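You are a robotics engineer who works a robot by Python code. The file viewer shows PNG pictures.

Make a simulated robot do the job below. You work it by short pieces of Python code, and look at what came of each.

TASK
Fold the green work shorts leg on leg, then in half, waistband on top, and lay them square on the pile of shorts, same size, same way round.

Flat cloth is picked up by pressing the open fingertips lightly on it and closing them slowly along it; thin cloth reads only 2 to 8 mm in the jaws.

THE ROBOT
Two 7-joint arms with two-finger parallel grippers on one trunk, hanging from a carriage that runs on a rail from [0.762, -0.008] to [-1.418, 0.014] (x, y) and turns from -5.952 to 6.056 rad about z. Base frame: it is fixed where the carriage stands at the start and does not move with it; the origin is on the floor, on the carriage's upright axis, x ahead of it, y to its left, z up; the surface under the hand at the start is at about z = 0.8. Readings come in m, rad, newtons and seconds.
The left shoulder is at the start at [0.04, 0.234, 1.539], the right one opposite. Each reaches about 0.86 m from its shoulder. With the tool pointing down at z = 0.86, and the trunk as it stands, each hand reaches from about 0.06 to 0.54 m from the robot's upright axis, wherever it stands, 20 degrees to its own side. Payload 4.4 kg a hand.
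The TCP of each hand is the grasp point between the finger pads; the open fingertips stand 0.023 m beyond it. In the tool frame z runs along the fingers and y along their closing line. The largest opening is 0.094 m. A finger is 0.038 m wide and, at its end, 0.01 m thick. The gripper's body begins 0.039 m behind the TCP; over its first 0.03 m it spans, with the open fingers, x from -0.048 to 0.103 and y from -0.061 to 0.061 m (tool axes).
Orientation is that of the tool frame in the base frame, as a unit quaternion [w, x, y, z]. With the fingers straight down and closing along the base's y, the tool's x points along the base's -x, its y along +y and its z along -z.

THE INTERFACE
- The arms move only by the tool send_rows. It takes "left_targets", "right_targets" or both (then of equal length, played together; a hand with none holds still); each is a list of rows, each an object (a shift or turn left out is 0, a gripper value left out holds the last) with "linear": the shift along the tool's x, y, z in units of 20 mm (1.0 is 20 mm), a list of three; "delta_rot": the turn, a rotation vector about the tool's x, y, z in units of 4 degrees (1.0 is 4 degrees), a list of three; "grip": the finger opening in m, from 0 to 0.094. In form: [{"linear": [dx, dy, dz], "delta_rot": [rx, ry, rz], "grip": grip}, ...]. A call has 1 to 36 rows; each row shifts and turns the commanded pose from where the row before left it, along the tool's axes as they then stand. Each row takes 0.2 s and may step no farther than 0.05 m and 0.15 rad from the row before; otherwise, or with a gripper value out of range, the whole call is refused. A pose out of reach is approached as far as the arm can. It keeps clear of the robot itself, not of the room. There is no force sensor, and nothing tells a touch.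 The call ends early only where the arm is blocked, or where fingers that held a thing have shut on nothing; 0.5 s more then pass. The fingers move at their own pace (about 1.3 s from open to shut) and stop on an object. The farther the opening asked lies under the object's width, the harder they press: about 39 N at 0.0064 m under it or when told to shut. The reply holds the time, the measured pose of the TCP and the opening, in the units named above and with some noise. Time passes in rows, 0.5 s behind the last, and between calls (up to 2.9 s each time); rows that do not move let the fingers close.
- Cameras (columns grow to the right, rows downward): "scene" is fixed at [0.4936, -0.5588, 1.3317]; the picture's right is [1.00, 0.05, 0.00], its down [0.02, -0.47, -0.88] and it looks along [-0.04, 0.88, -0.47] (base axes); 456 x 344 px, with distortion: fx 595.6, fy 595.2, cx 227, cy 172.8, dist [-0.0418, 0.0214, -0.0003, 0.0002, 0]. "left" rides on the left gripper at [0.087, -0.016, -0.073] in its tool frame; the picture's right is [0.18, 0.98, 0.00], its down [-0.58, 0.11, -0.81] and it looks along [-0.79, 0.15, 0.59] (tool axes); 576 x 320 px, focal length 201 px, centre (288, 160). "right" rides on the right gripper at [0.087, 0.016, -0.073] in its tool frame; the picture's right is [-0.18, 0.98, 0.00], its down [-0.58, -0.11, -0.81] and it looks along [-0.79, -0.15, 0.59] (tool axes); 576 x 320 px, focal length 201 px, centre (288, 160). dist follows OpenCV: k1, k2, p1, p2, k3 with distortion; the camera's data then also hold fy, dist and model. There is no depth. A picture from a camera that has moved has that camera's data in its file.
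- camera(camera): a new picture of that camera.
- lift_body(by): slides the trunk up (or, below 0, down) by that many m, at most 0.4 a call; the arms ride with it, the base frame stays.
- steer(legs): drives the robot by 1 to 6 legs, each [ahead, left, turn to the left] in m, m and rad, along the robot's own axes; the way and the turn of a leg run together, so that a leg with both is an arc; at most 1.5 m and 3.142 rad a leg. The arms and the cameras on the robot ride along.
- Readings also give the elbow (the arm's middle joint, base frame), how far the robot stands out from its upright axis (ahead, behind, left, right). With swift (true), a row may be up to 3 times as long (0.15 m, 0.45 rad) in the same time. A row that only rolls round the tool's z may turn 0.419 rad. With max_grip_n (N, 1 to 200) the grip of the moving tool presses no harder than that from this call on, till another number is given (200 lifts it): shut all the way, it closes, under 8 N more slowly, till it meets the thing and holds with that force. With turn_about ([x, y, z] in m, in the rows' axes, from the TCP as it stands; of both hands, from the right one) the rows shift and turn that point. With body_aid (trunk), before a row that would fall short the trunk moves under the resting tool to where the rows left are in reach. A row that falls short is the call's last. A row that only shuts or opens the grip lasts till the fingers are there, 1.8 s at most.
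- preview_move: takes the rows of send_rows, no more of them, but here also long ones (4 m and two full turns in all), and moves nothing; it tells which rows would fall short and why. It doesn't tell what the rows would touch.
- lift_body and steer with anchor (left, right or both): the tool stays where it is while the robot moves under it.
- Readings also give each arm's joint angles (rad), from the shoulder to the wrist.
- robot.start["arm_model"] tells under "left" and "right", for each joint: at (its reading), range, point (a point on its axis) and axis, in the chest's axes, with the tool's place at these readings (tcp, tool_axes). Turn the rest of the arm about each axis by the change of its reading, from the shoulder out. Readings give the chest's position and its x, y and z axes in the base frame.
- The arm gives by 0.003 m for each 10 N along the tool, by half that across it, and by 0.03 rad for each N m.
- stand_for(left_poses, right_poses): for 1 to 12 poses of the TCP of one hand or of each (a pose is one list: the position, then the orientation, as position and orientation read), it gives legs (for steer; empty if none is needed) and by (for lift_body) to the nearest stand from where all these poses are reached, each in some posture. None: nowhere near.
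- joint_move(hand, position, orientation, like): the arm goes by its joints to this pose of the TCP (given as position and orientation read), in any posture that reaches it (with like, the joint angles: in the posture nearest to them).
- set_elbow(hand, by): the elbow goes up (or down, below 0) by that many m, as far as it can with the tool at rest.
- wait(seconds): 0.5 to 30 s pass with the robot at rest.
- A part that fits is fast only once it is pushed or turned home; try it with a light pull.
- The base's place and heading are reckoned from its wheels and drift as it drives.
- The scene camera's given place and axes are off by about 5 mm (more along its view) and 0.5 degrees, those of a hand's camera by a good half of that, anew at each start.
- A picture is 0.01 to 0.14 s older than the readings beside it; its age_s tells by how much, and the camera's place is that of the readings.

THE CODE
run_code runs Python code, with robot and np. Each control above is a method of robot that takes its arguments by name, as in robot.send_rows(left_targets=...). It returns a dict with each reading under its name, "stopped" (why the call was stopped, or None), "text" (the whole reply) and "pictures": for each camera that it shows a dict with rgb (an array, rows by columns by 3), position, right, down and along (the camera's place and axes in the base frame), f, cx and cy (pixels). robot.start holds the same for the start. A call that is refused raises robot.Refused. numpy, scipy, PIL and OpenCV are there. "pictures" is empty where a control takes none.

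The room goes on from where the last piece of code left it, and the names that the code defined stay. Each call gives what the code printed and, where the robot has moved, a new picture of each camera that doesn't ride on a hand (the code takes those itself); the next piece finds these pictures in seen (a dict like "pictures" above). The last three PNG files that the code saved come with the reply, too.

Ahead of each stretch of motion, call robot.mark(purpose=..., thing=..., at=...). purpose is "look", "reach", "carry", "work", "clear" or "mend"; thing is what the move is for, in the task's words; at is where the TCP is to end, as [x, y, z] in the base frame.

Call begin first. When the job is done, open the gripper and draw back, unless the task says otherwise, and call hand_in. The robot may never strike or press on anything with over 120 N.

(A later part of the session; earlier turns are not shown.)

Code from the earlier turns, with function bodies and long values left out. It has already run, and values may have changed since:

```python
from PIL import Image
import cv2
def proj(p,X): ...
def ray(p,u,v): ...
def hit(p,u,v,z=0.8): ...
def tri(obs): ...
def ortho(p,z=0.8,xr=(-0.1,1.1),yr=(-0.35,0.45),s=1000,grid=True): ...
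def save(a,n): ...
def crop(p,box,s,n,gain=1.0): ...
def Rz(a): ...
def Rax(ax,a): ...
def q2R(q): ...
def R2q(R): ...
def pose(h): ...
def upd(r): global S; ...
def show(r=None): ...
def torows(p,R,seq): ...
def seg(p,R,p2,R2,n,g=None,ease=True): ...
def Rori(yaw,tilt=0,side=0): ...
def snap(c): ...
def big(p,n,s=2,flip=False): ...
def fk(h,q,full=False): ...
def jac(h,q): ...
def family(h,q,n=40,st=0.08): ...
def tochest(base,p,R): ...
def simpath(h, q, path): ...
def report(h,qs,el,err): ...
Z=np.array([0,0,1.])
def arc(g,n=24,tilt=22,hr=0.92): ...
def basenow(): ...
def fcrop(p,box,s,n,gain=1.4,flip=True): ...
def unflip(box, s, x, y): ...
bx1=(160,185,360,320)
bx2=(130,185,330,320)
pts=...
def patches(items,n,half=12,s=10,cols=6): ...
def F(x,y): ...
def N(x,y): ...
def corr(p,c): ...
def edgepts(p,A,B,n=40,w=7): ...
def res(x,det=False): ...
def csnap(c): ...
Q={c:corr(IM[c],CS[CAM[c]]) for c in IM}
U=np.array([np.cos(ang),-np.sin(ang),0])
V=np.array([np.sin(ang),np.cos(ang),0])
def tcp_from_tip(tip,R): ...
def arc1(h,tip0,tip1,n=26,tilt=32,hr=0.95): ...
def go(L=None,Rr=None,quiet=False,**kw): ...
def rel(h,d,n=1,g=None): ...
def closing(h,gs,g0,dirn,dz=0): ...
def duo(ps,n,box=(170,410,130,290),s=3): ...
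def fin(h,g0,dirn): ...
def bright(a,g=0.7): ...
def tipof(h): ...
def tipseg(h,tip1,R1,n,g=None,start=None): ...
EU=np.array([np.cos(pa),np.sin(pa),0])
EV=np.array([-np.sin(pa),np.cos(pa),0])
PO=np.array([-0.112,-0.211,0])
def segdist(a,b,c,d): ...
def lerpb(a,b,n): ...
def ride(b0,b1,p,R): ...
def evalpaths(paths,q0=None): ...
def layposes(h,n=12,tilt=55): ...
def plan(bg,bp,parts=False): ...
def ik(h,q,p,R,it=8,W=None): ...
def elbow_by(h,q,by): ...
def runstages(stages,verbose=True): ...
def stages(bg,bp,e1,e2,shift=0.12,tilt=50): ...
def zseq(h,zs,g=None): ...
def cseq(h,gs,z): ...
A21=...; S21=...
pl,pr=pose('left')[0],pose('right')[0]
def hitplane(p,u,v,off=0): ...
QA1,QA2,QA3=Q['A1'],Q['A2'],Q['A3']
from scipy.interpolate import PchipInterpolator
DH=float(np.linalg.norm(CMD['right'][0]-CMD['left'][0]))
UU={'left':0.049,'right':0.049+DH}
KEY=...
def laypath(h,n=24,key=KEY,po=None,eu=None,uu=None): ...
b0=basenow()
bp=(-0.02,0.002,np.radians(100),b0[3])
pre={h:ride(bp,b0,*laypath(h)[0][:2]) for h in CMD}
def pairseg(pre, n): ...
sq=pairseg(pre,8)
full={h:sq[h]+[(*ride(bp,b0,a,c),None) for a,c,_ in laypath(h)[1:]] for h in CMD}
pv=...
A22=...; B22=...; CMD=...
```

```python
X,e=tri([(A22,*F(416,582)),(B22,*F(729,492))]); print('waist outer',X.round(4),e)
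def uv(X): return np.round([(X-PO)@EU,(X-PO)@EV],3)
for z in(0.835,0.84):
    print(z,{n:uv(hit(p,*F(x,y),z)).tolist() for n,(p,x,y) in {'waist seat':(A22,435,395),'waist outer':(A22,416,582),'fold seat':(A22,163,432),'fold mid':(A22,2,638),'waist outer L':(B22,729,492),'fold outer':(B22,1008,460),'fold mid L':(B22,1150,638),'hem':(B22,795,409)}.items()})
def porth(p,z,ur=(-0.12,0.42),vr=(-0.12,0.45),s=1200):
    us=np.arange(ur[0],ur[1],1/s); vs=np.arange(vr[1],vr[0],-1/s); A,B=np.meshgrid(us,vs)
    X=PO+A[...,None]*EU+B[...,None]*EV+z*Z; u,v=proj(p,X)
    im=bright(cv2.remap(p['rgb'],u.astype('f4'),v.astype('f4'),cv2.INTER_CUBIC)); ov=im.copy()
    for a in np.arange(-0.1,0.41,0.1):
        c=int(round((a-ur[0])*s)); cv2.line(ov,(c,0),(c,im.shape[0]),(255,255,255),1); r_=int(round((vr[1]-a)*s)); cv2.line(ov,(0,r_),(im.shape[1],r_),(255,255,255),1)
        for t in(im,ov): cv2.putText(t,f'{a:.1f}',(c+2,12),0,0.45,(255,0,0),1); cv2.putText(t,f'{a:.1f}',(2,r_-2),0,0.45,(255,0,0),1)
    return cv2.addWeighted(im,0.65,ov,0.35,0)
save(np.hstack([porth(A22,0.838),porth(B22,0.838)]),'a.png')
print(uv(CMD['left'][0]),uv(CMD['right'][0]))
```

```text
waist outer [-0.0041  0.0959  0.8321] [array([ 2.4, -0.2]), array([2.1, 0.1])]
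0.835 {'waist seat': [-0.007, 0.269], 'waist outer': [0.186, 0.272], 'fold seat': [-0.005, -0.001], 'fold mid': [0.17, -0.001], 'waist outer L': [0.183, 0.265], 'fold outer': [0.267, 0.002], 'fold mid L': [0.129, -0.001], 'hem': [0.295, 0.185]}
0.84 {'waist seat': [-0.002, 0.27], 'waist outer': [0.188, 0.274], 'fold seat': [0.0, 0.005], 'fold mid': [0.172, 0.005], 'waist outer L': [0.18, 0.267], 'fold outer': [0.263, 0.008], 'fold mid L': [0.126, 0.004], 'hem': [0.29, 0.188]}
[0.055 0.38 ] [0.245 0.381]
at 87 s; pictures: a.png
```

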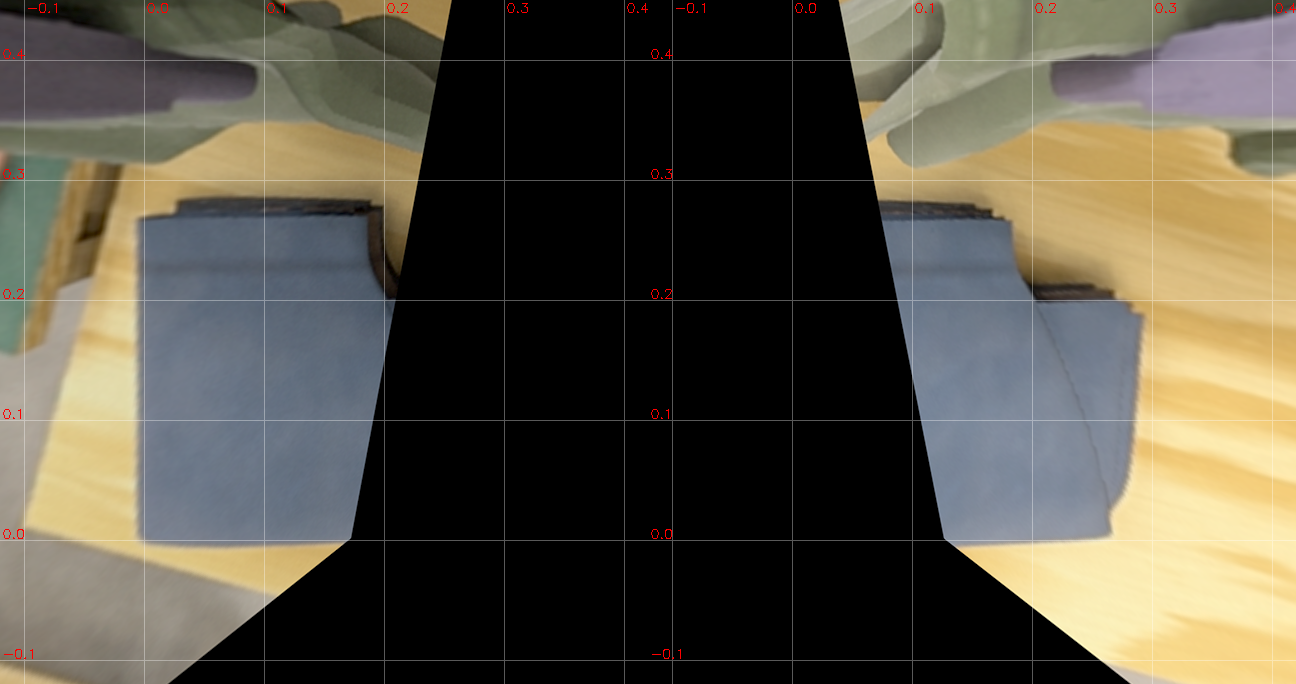

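```python
UU={'left':0.046,'right':0.046+DH}
KEY=np.array([[0.381,1.075,0],[0.342,1.041,2],[0.302,1.021,6],[0.242,1.006,14],[0.186,0.974,24],[0.131,0.930,35],[0.081,0.888,45],[0.038,0.861,52]])
LP={}
for h in CMD:
    lp=laypath(h,n=26,key=KEY,uu=UU); d=CMD[h][0]-lp[0][0]
    LP[h]=[(p+d*max(0,1-i/6),R,None) for i,(p,R,_) in enumerate(lp)][1:]
print(evalpaths({h:[(basenow(),a,c) for a,c,_ in LP[h]] for h in LP})[0])
pv=robot.preview_move(left_targets=torows(*CMD['left'],LP['left']),right_targets=torows(*CMD['right'],LP['right']))['text']; print(pv)
if 'every row' in pv:
    k=14
    go(LP['left'][:k],LP['right'][:k]); print(uv(tipof('left')),tipof('left')[2])
    A23=csnap('right'); B23=csnap('left'); big(A23,'a.png',flip=True); big(B23,'b.png',flip=True)
```

```text
{'L': (array([0.64, 0.53, 0.93, 0.21, 1.49, 0.24, 2.02]), np.float64(0.0)), 'R': (array([0.32, 0.58, 1.43, 0.29, 0.93, 0.12, 2.04]), np.float64(0.0)), 'xmax': np.float64(0.37), 'ymax': np.float64(0.21), 'arms': np.float64(0.19), 'cam': np.float64(0.43)}
every row is in reach
stopped None t 91.0
left [-0.1145, -0.0259, 0.9966] [-0.027, -0.13, 0.97, 0.203] open 0.0105 elbow [-0.409, -0.144, 1.229] q [-0.349, 0.585, -1.482, 2.005, -0.719, -1.442, 0.122]
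right [0.0687, 0.0237, 0.9969] [-0.201, 0.971, 0.129, -0.028] open 0.0078 elbow [0.376, -0.123, 1.27] q [-0.759, 0.41, -0.932, 2.011, -0.796, -1.065, -0.433]
base [-0.0132, -0.0018, 1.752] out [0.27, 0.27, 0.48, 0.44] chest [-0.0126, -0.0004, 1.5393]
left meas-cmd mm [-0.   0.5  0.2] deg [ 0.02 -0.02  0.06] open 0.0105
right meas-cmd mm [-0.2  0.3  0.5] deg [-0.25  0.08 -0.03] open 0.0078
[0.046 0.188] 0.9753334276027735
at 92 s; pictures: scene, a.png, b.png
```

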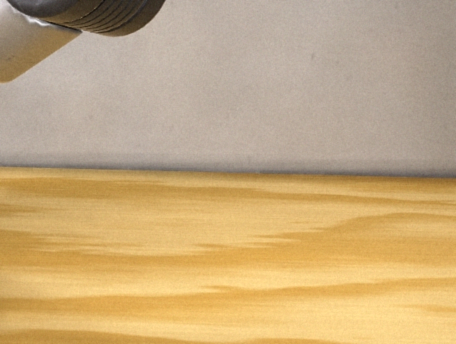

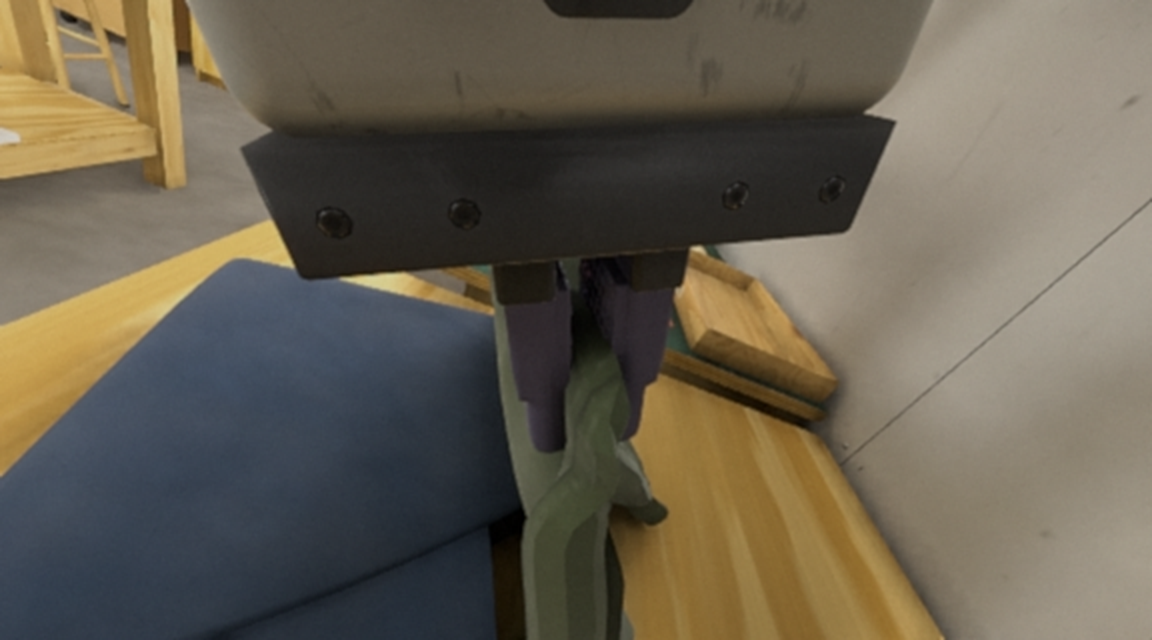

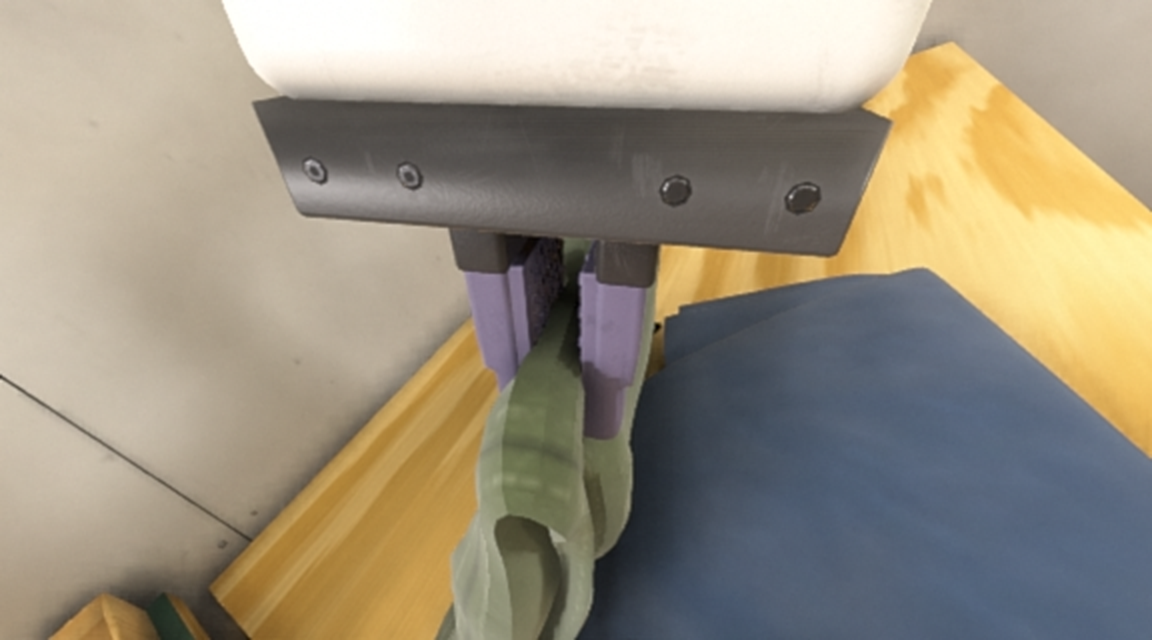

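```python
go(LP['left'][k:],LP['right'][k:]); print(uv(tipof('left')),tipof('left')[2])
A24=csnap('right'); B24=csnap('left')
for p,n in((A24,'a.png'),(B24,'b.png')):
    im=Image.fromarray(bright(p['rgb'][::-1,::-1],0.75)); im.resize((1152,640),Image.LANCZOS).save(n)
save(np.hstack([porth(A24,0.85),porth(B24,0.85)]),'c.png')
```

```text
stopped None t 95.8
left [-0.0737, -0.1795, 0.875] [-0.056, -0.119, 0.891, 0.435] open 0.0097 elbow [-0.233, -0.188, 1.213] q [-0.511, 0.126, -1.628, 0.764, -1.386, -1.525, 0.981]
right [0.1112, -0.1298, 0.875] [-0.434, 0.891, 0.12, -0.057] open 0.0078 elbow [0.292, -0.132, 1.24] q [-0.675, 0.187, -1.159, 0.887, -1.902, -1.222, 0.878]
base [-0.0132, -0.0018, 1.752] out [0.27, 0.36, 0.32, 0.36] chest [-0.0127, -0.0002, 1.5396]
left meas-cmd mm [-0.9  0.3 -0.2] deg [ 0.07 -0.2  -0.09] open 0.0097
right meas-cmd mm [ 0.6  0.1 -0.2] deg [-0.04 -0.16  0.07] open 0.0078
[0.046 0.038] 0.8609999999999999
at 97 s; pictures: scene, a.png, b.png, c.png
```

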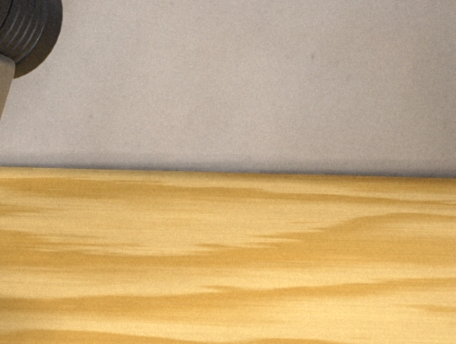

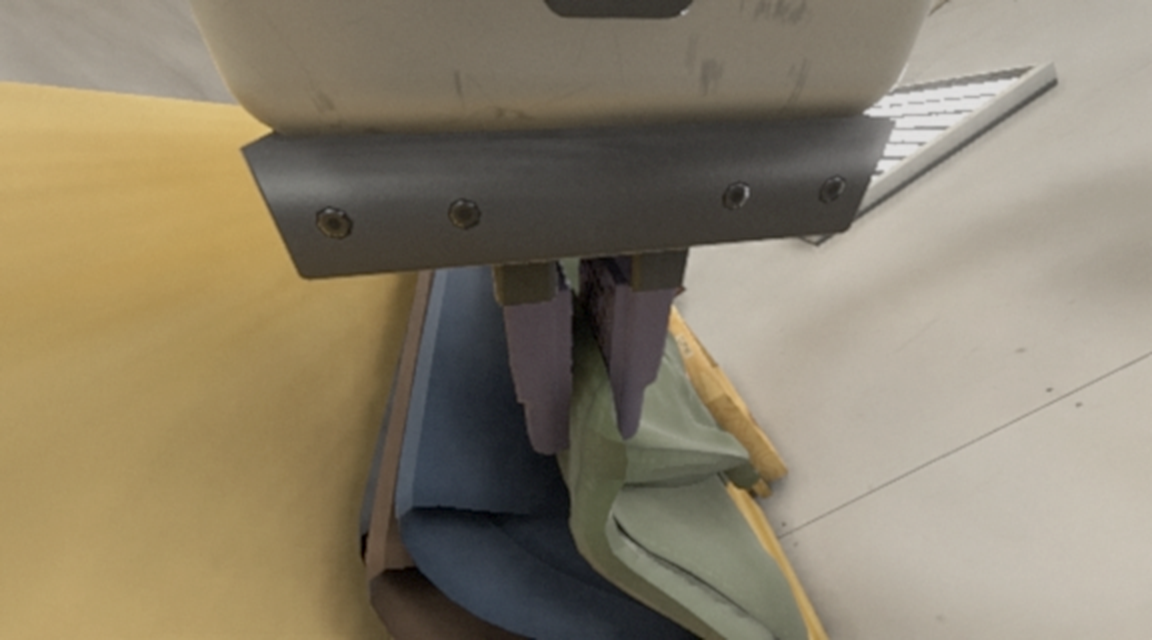

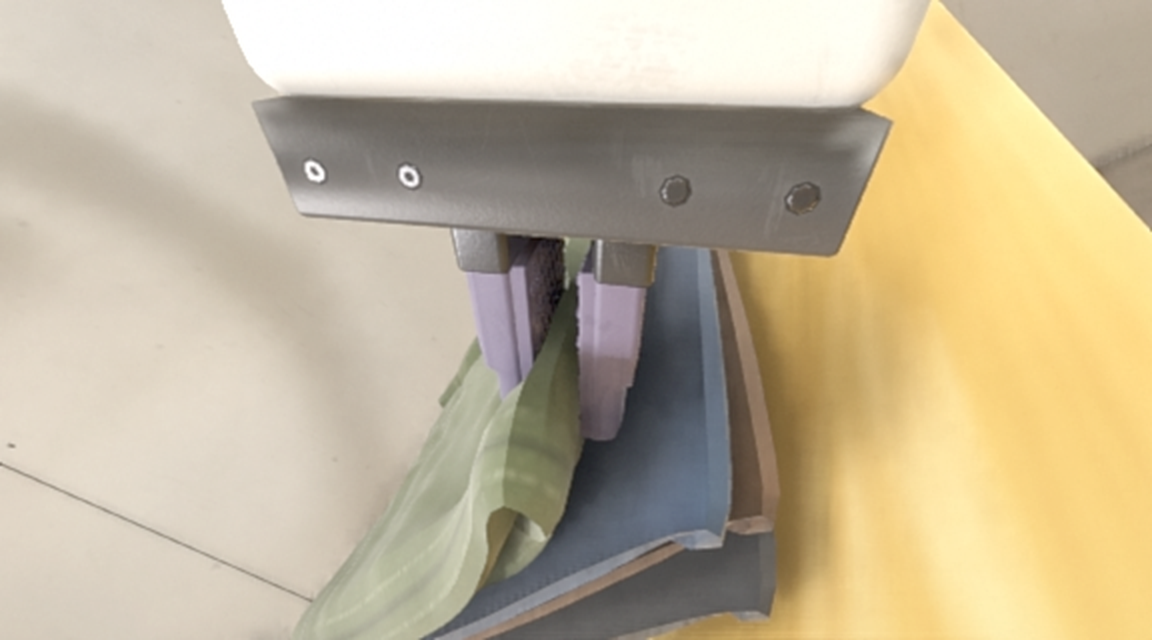

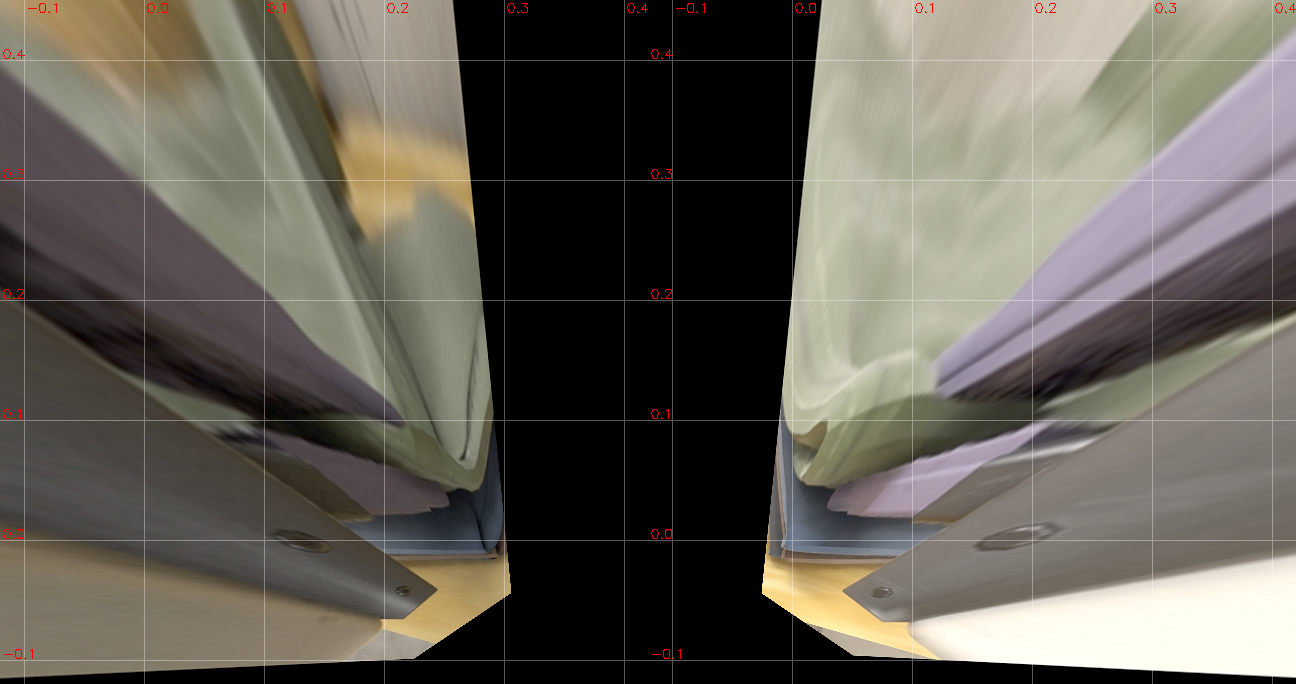

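```python
print(uv(A24['position']),A24['position'][2],uv(B24['position']),B24['position'][2])
for z in(0.832,0.838): print(z,'pile front',uv(hit(A24,*F(403,510),z)),uv(hit(A24,*F(440,275),z)),uv(hit(B24,*F(722,540),z)),uv(hit(B24,*F(708,255),z)))
def hitu(p,u,v,u0):
    d=ray(p,u,v); t=(u0-(p['position']-PO)@EU)/(d@EU); X=p['position']+t*d; return uv(X).tolist(),round(X[2],3)
for u0 in(0.0,0.01): print('left crest',u0,hitu(B24,*F(552,520),u0),hitu(B24,*F(490,520),u0),hitu(B24,*F(520,500),u0))
print('left jaw',hitu(B24,*F(570,380),0.027),hitu(B24,*F(578,290),0.05))
for u0 in(0.265,0.275): print('right crest',u0,hitu(A24,*F(572,520),u0),hitu(A24,*F(590,560),u0),hitu(A24,*F(610,480),u0))
fcrop(A24,(190,125,420,320),5,'a.png',1.3); fcrop(B24,(140,115,400,320),5,'b.png',1.1)
```

```text
[ 0.325 -0.048] 0.9089402674284482 [-0.044 -0.049] 0.9058161351885642
0.832 pile front [0.272 0.003] [0.166 0.003] [0.003 0.008] [ 0.127 -0.   ]
0.838 pile front [ 0.276 -0.001] [ 0.178 -0.001] [-0.001  0.004] [ 0.113 -0.004]
left crest 0.0 ([0.0, 0.03], np.float64(0.862)) ([0.0, 0.044], np.float64(0.87)) ([-0.0, 0.03], np.float64(0.871))
left crest 0.01 ([0.01, 0.048], np.float64(0.852)) ([0.01, 0.065], np.float64(0.862)) ([0.01, 0.048], np.float64(0.863))
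left jaw ([0.027, 0.018], np.float64(0.873)) ([0.05, 0.009], np.float64(0.882))
right crest 0.265 ([0.265, 0.052], np.float64(0.844)) ([0.265, 0.079], np.float64(0.831)) ([0.265, 0.045], np.float64(0.863))
right crest 0.275 ([0.275, 0.035], np.float64(0.855)) ([0.275, 0.058], np.float64(0.844)) ([0.275, 0.029], np.float64(0.871))
at 97 s; pictures: a.png, b.png
```

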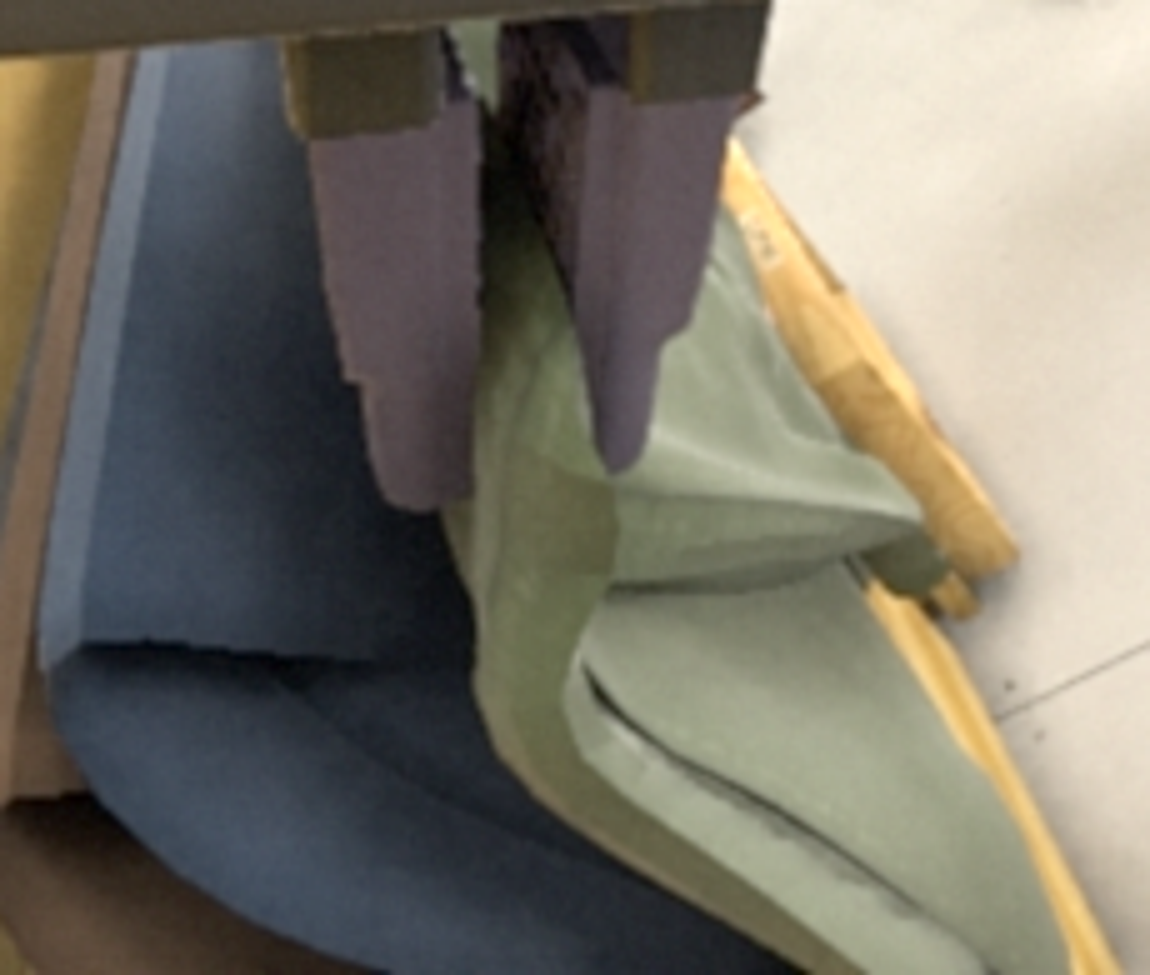

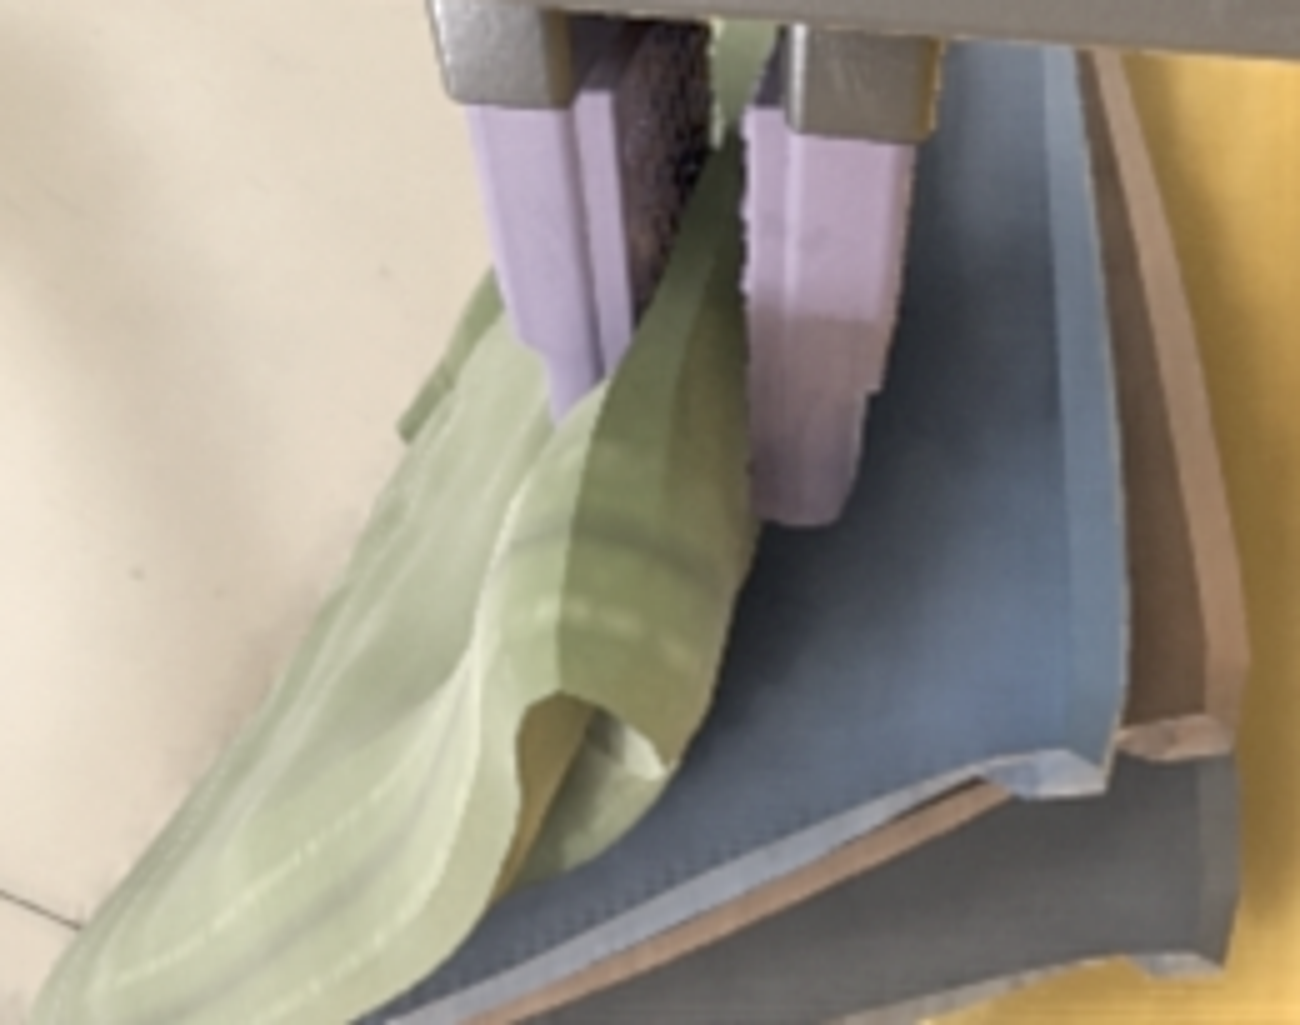

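```python
def pz(h,v,z,tl,g=None,du=0):
    R=Rax(EU,tl)@Rori(15.2+(180 if h=='right' else 0)); return (tcp_from_tip(PO+(UU[h]+du)*EU+v*EV+z*Z,R),R,g)
s1={h:[pz(h,0.034,0.859,53),pz(h,0.029,0.857,54),pz(h,0.027,0.856,54)] for h in CMD}
s2={h:[pz(h,0.027,0.856,54,0.02),pz(h,0.029,0.859,54,0.036),pz(h,0.031,0.863,54,0.036),pz(h,0.030,0.865,54,0.036)] for h in CMD}
out=[(0.022,0.867,53,0),(0.008,0.870,51,0),(-0.008,0.876,47,0),(-0.024,0.888,42,0.002),(-0.036,0.908,36,0.008),(-0.042,0.935,30,0.018),(-0.042,0.965,23,0.032),(-0.038,0.993,16,0.048),(-0.032,1.015,10,0.062),(-0.025,1.030,4,0.073),(-0.02,1.037,0,0.078)]
s3={h:[pz(h,v,z,tl,0.036 if i<4 else 0.094,du*(1 if h=='right' else -1)) for i,(v,z,tl,du) in enumerate(out)] for h in CMD}
full={h:s1[h]+s2[h]+s3[h] for h in CMD}
print(evalpaths({h:[(basenow(),a,c) for a,c,_ in full[h]] for h in CMD})[0])
pv=robot.preview_move(left_targets=torows(*CMD['left'],full['left']),right_targets=torows(*CMD['right'],full['right']))['text']; print(pv)
if 'every row' in pv:
    go(s1['left'],s1['right'],quiet=True)
    robot.mark(purpose='clear',thing='green work shorts on the pile of shorts',at=s3['right'][-1][0].round(3).tolist())
    go(s2['left']+s3['left'],s2['right']+s3['right'])
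    A25=csnap('right'); B25=csnap('left')
    for p,n in((A25,'a.png'),(B25,'b.png')):
        im=Image.fromarray(bright(p['rgb'][::-1,::-1],0.75)); im.resize((1152,640),Image.LANCZOS).save(n)
    save(np.hstack([porth(A25,0.85),porth(B25,0.85)]),'c.png')
```

```text
{'L': (array([0.46, 0.44, 0.93, 0.44, 1.46, 0.44, 1.91]), np.float64(0.0)), 'R': (array([-0.03,  0.54,  1.39,  0.37,  0.92,  0.71,  2.03]), np.float64(0.0)), 'xmax': np.float64(0.47), 'ymax': np.float64(0.08), 'arms': np.float64(0.19), 'cam': np.float64(0.39)}
every row is in reach
left meas-cmd mm [-0.7  1.4  0.6] deg [ 0.29 -0.18 -0.09] open 0.0097
right meas-cmd mm [0.6 1.5 0.2] deg [-0.11 -0.24  0.16] open 0.0078
stopped None t 104.1
left [-0.139, -0.2387, 1.0604] [0.001, -0.131, 0.991, 0.001] open 0.094 elbow [-0.454, -0.217, 1.308] q [-0.639, 0.773, -1.609, 2.08, -0.682, -1.379, 0.269]
right [0.1976, -0.1485, 1.0603] [-0.001, 0.991, 0.133, 0.001] open 0.094 elbow [0.491, -0.081, 1.349] q [-0.864, 0.796, -1.267, 2.145, -0.668, -1.251, -0.103]
base [-0.0132, -0.0018, 1.752] out [0.27, 0.27, 0.54, 0.56] chest [-0.0126, -0.0004, 1.5395]
left meas-cmd mm [-1.4 -0.   0.4] deg [ 0.13 -0.1  -0.14] open 0.094
right meas-cmd mm [ 1.3 -0.5  0.3] deg [ 0.13 -0.1   0.09] open 0.094
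at 104 s; pictures: scene, a.png, b.png, c.png
```

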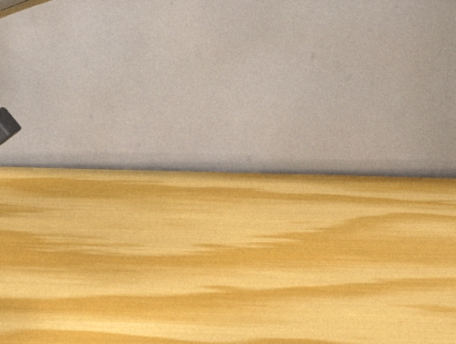

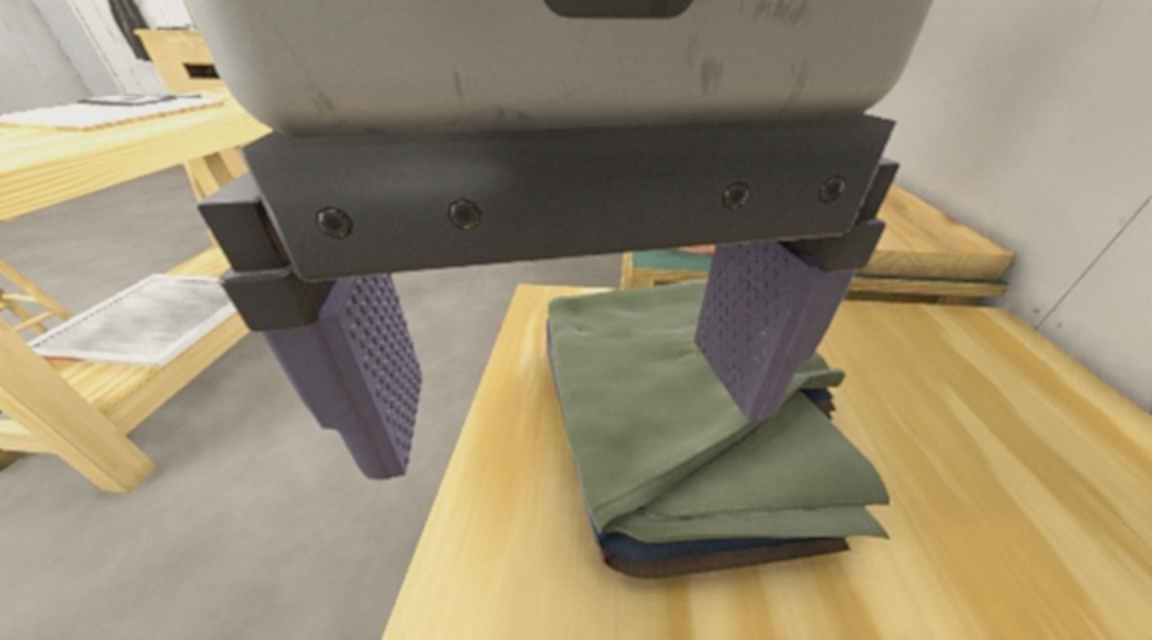

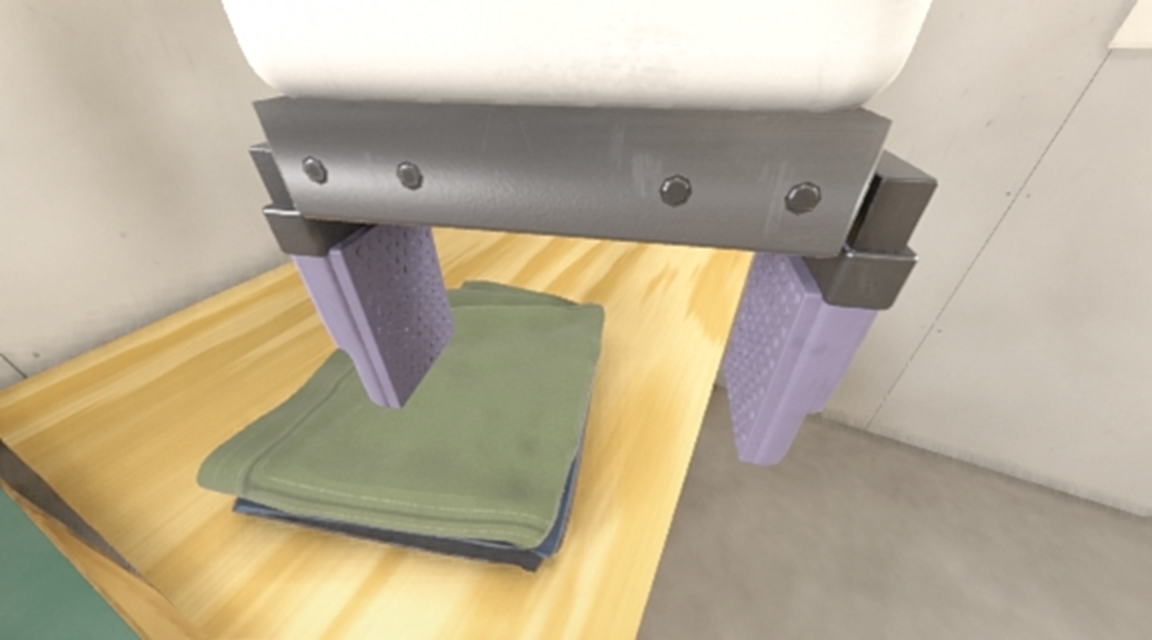

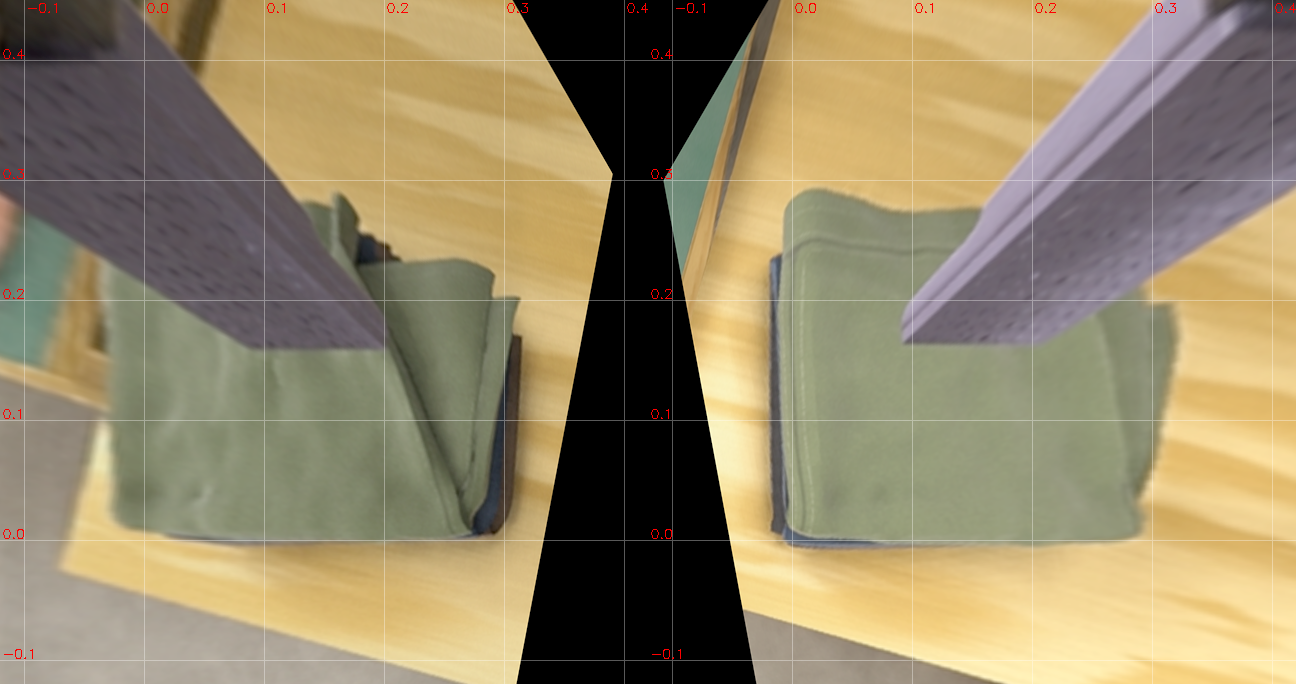

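```python
A26=csnap('right'); B26=csnap('left')
bxa=(260,130,460,300); bxb=(90,130,320,300)
fcrop(A26,bxa,6,'a.png',1.3); fcrop(B26,bxb,5,'b.png',1.1)
for n,(a,b) in {'fold outer':((604,532),(603,308)),'fold seat':((549,303),(535,546)),'hem low':((889,538),(466,282))}.items():
    X,e=tri([(A26,*F(*a)),(B26,*F(*b))]); print(n,uv(X),X[2].round(3),e)
save(np.hstack([porth(A26,0.86),porth(B26,0.86)]),'c.png')
```

```text
fold outer [0.276 0.005] 0.856 [array([ 2.6, -0.7]), array([1.5, 0.4])]
fold seat [-0.006  0.01 ] 0.857 [array([-0.2,  0. ]), array([-0.3, -0.1])]
hem low [0.314 0.197] 0.851 [array([ 2.2, -1. ]), array([0.9, 0.7])]
at 104 s; pictures: a.png, b.png, c.png
```

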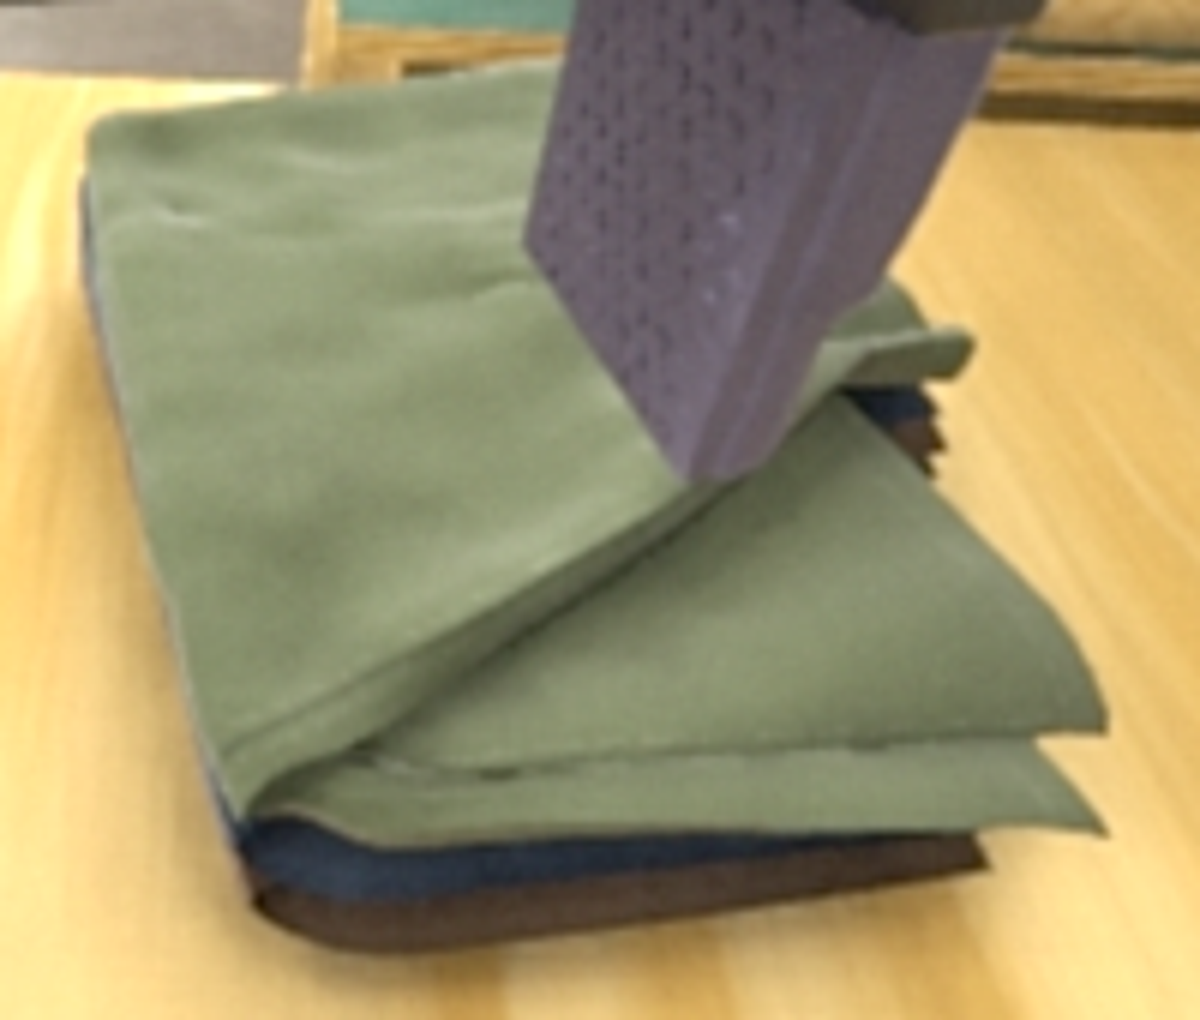

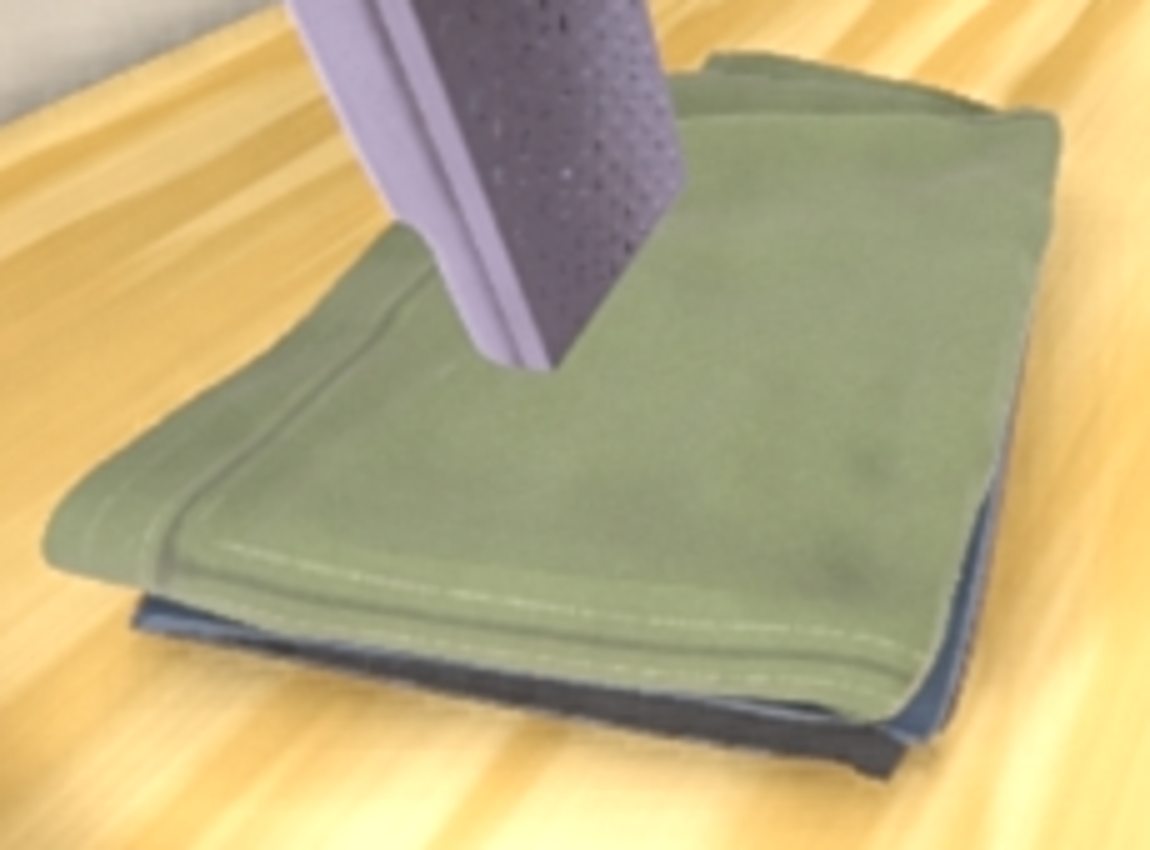

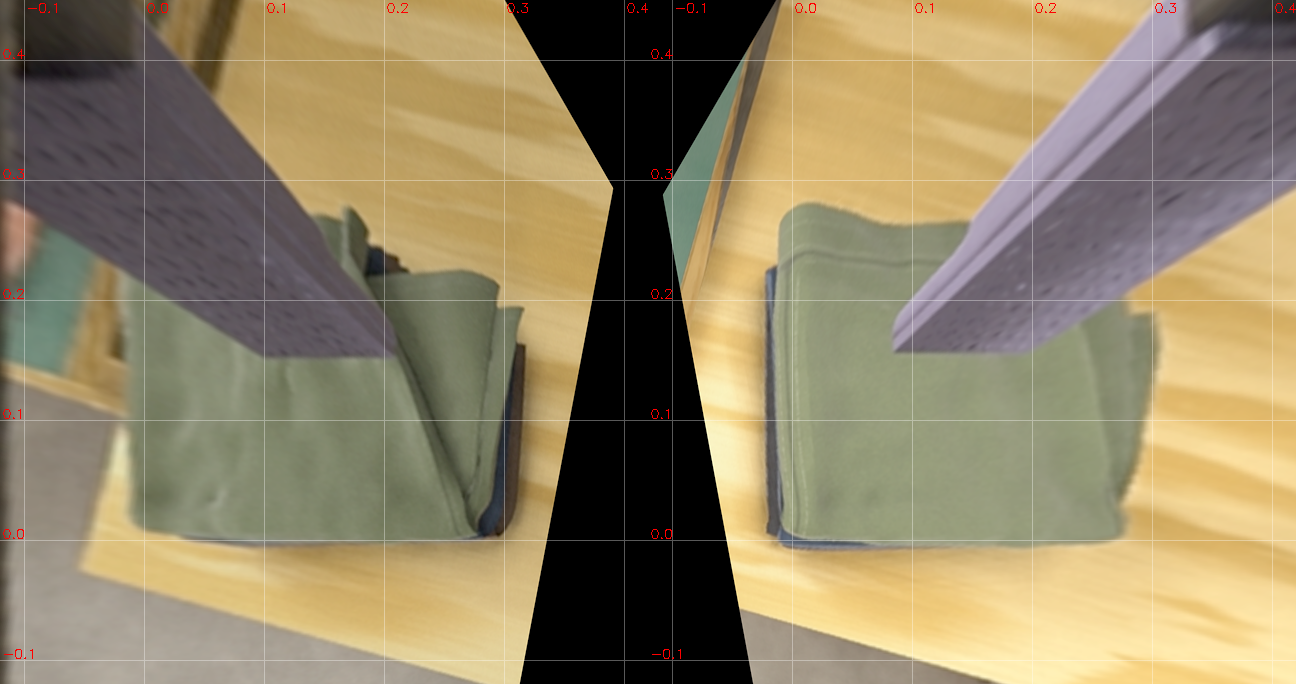

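Request:
hand_in()

```text
Handed in.
```

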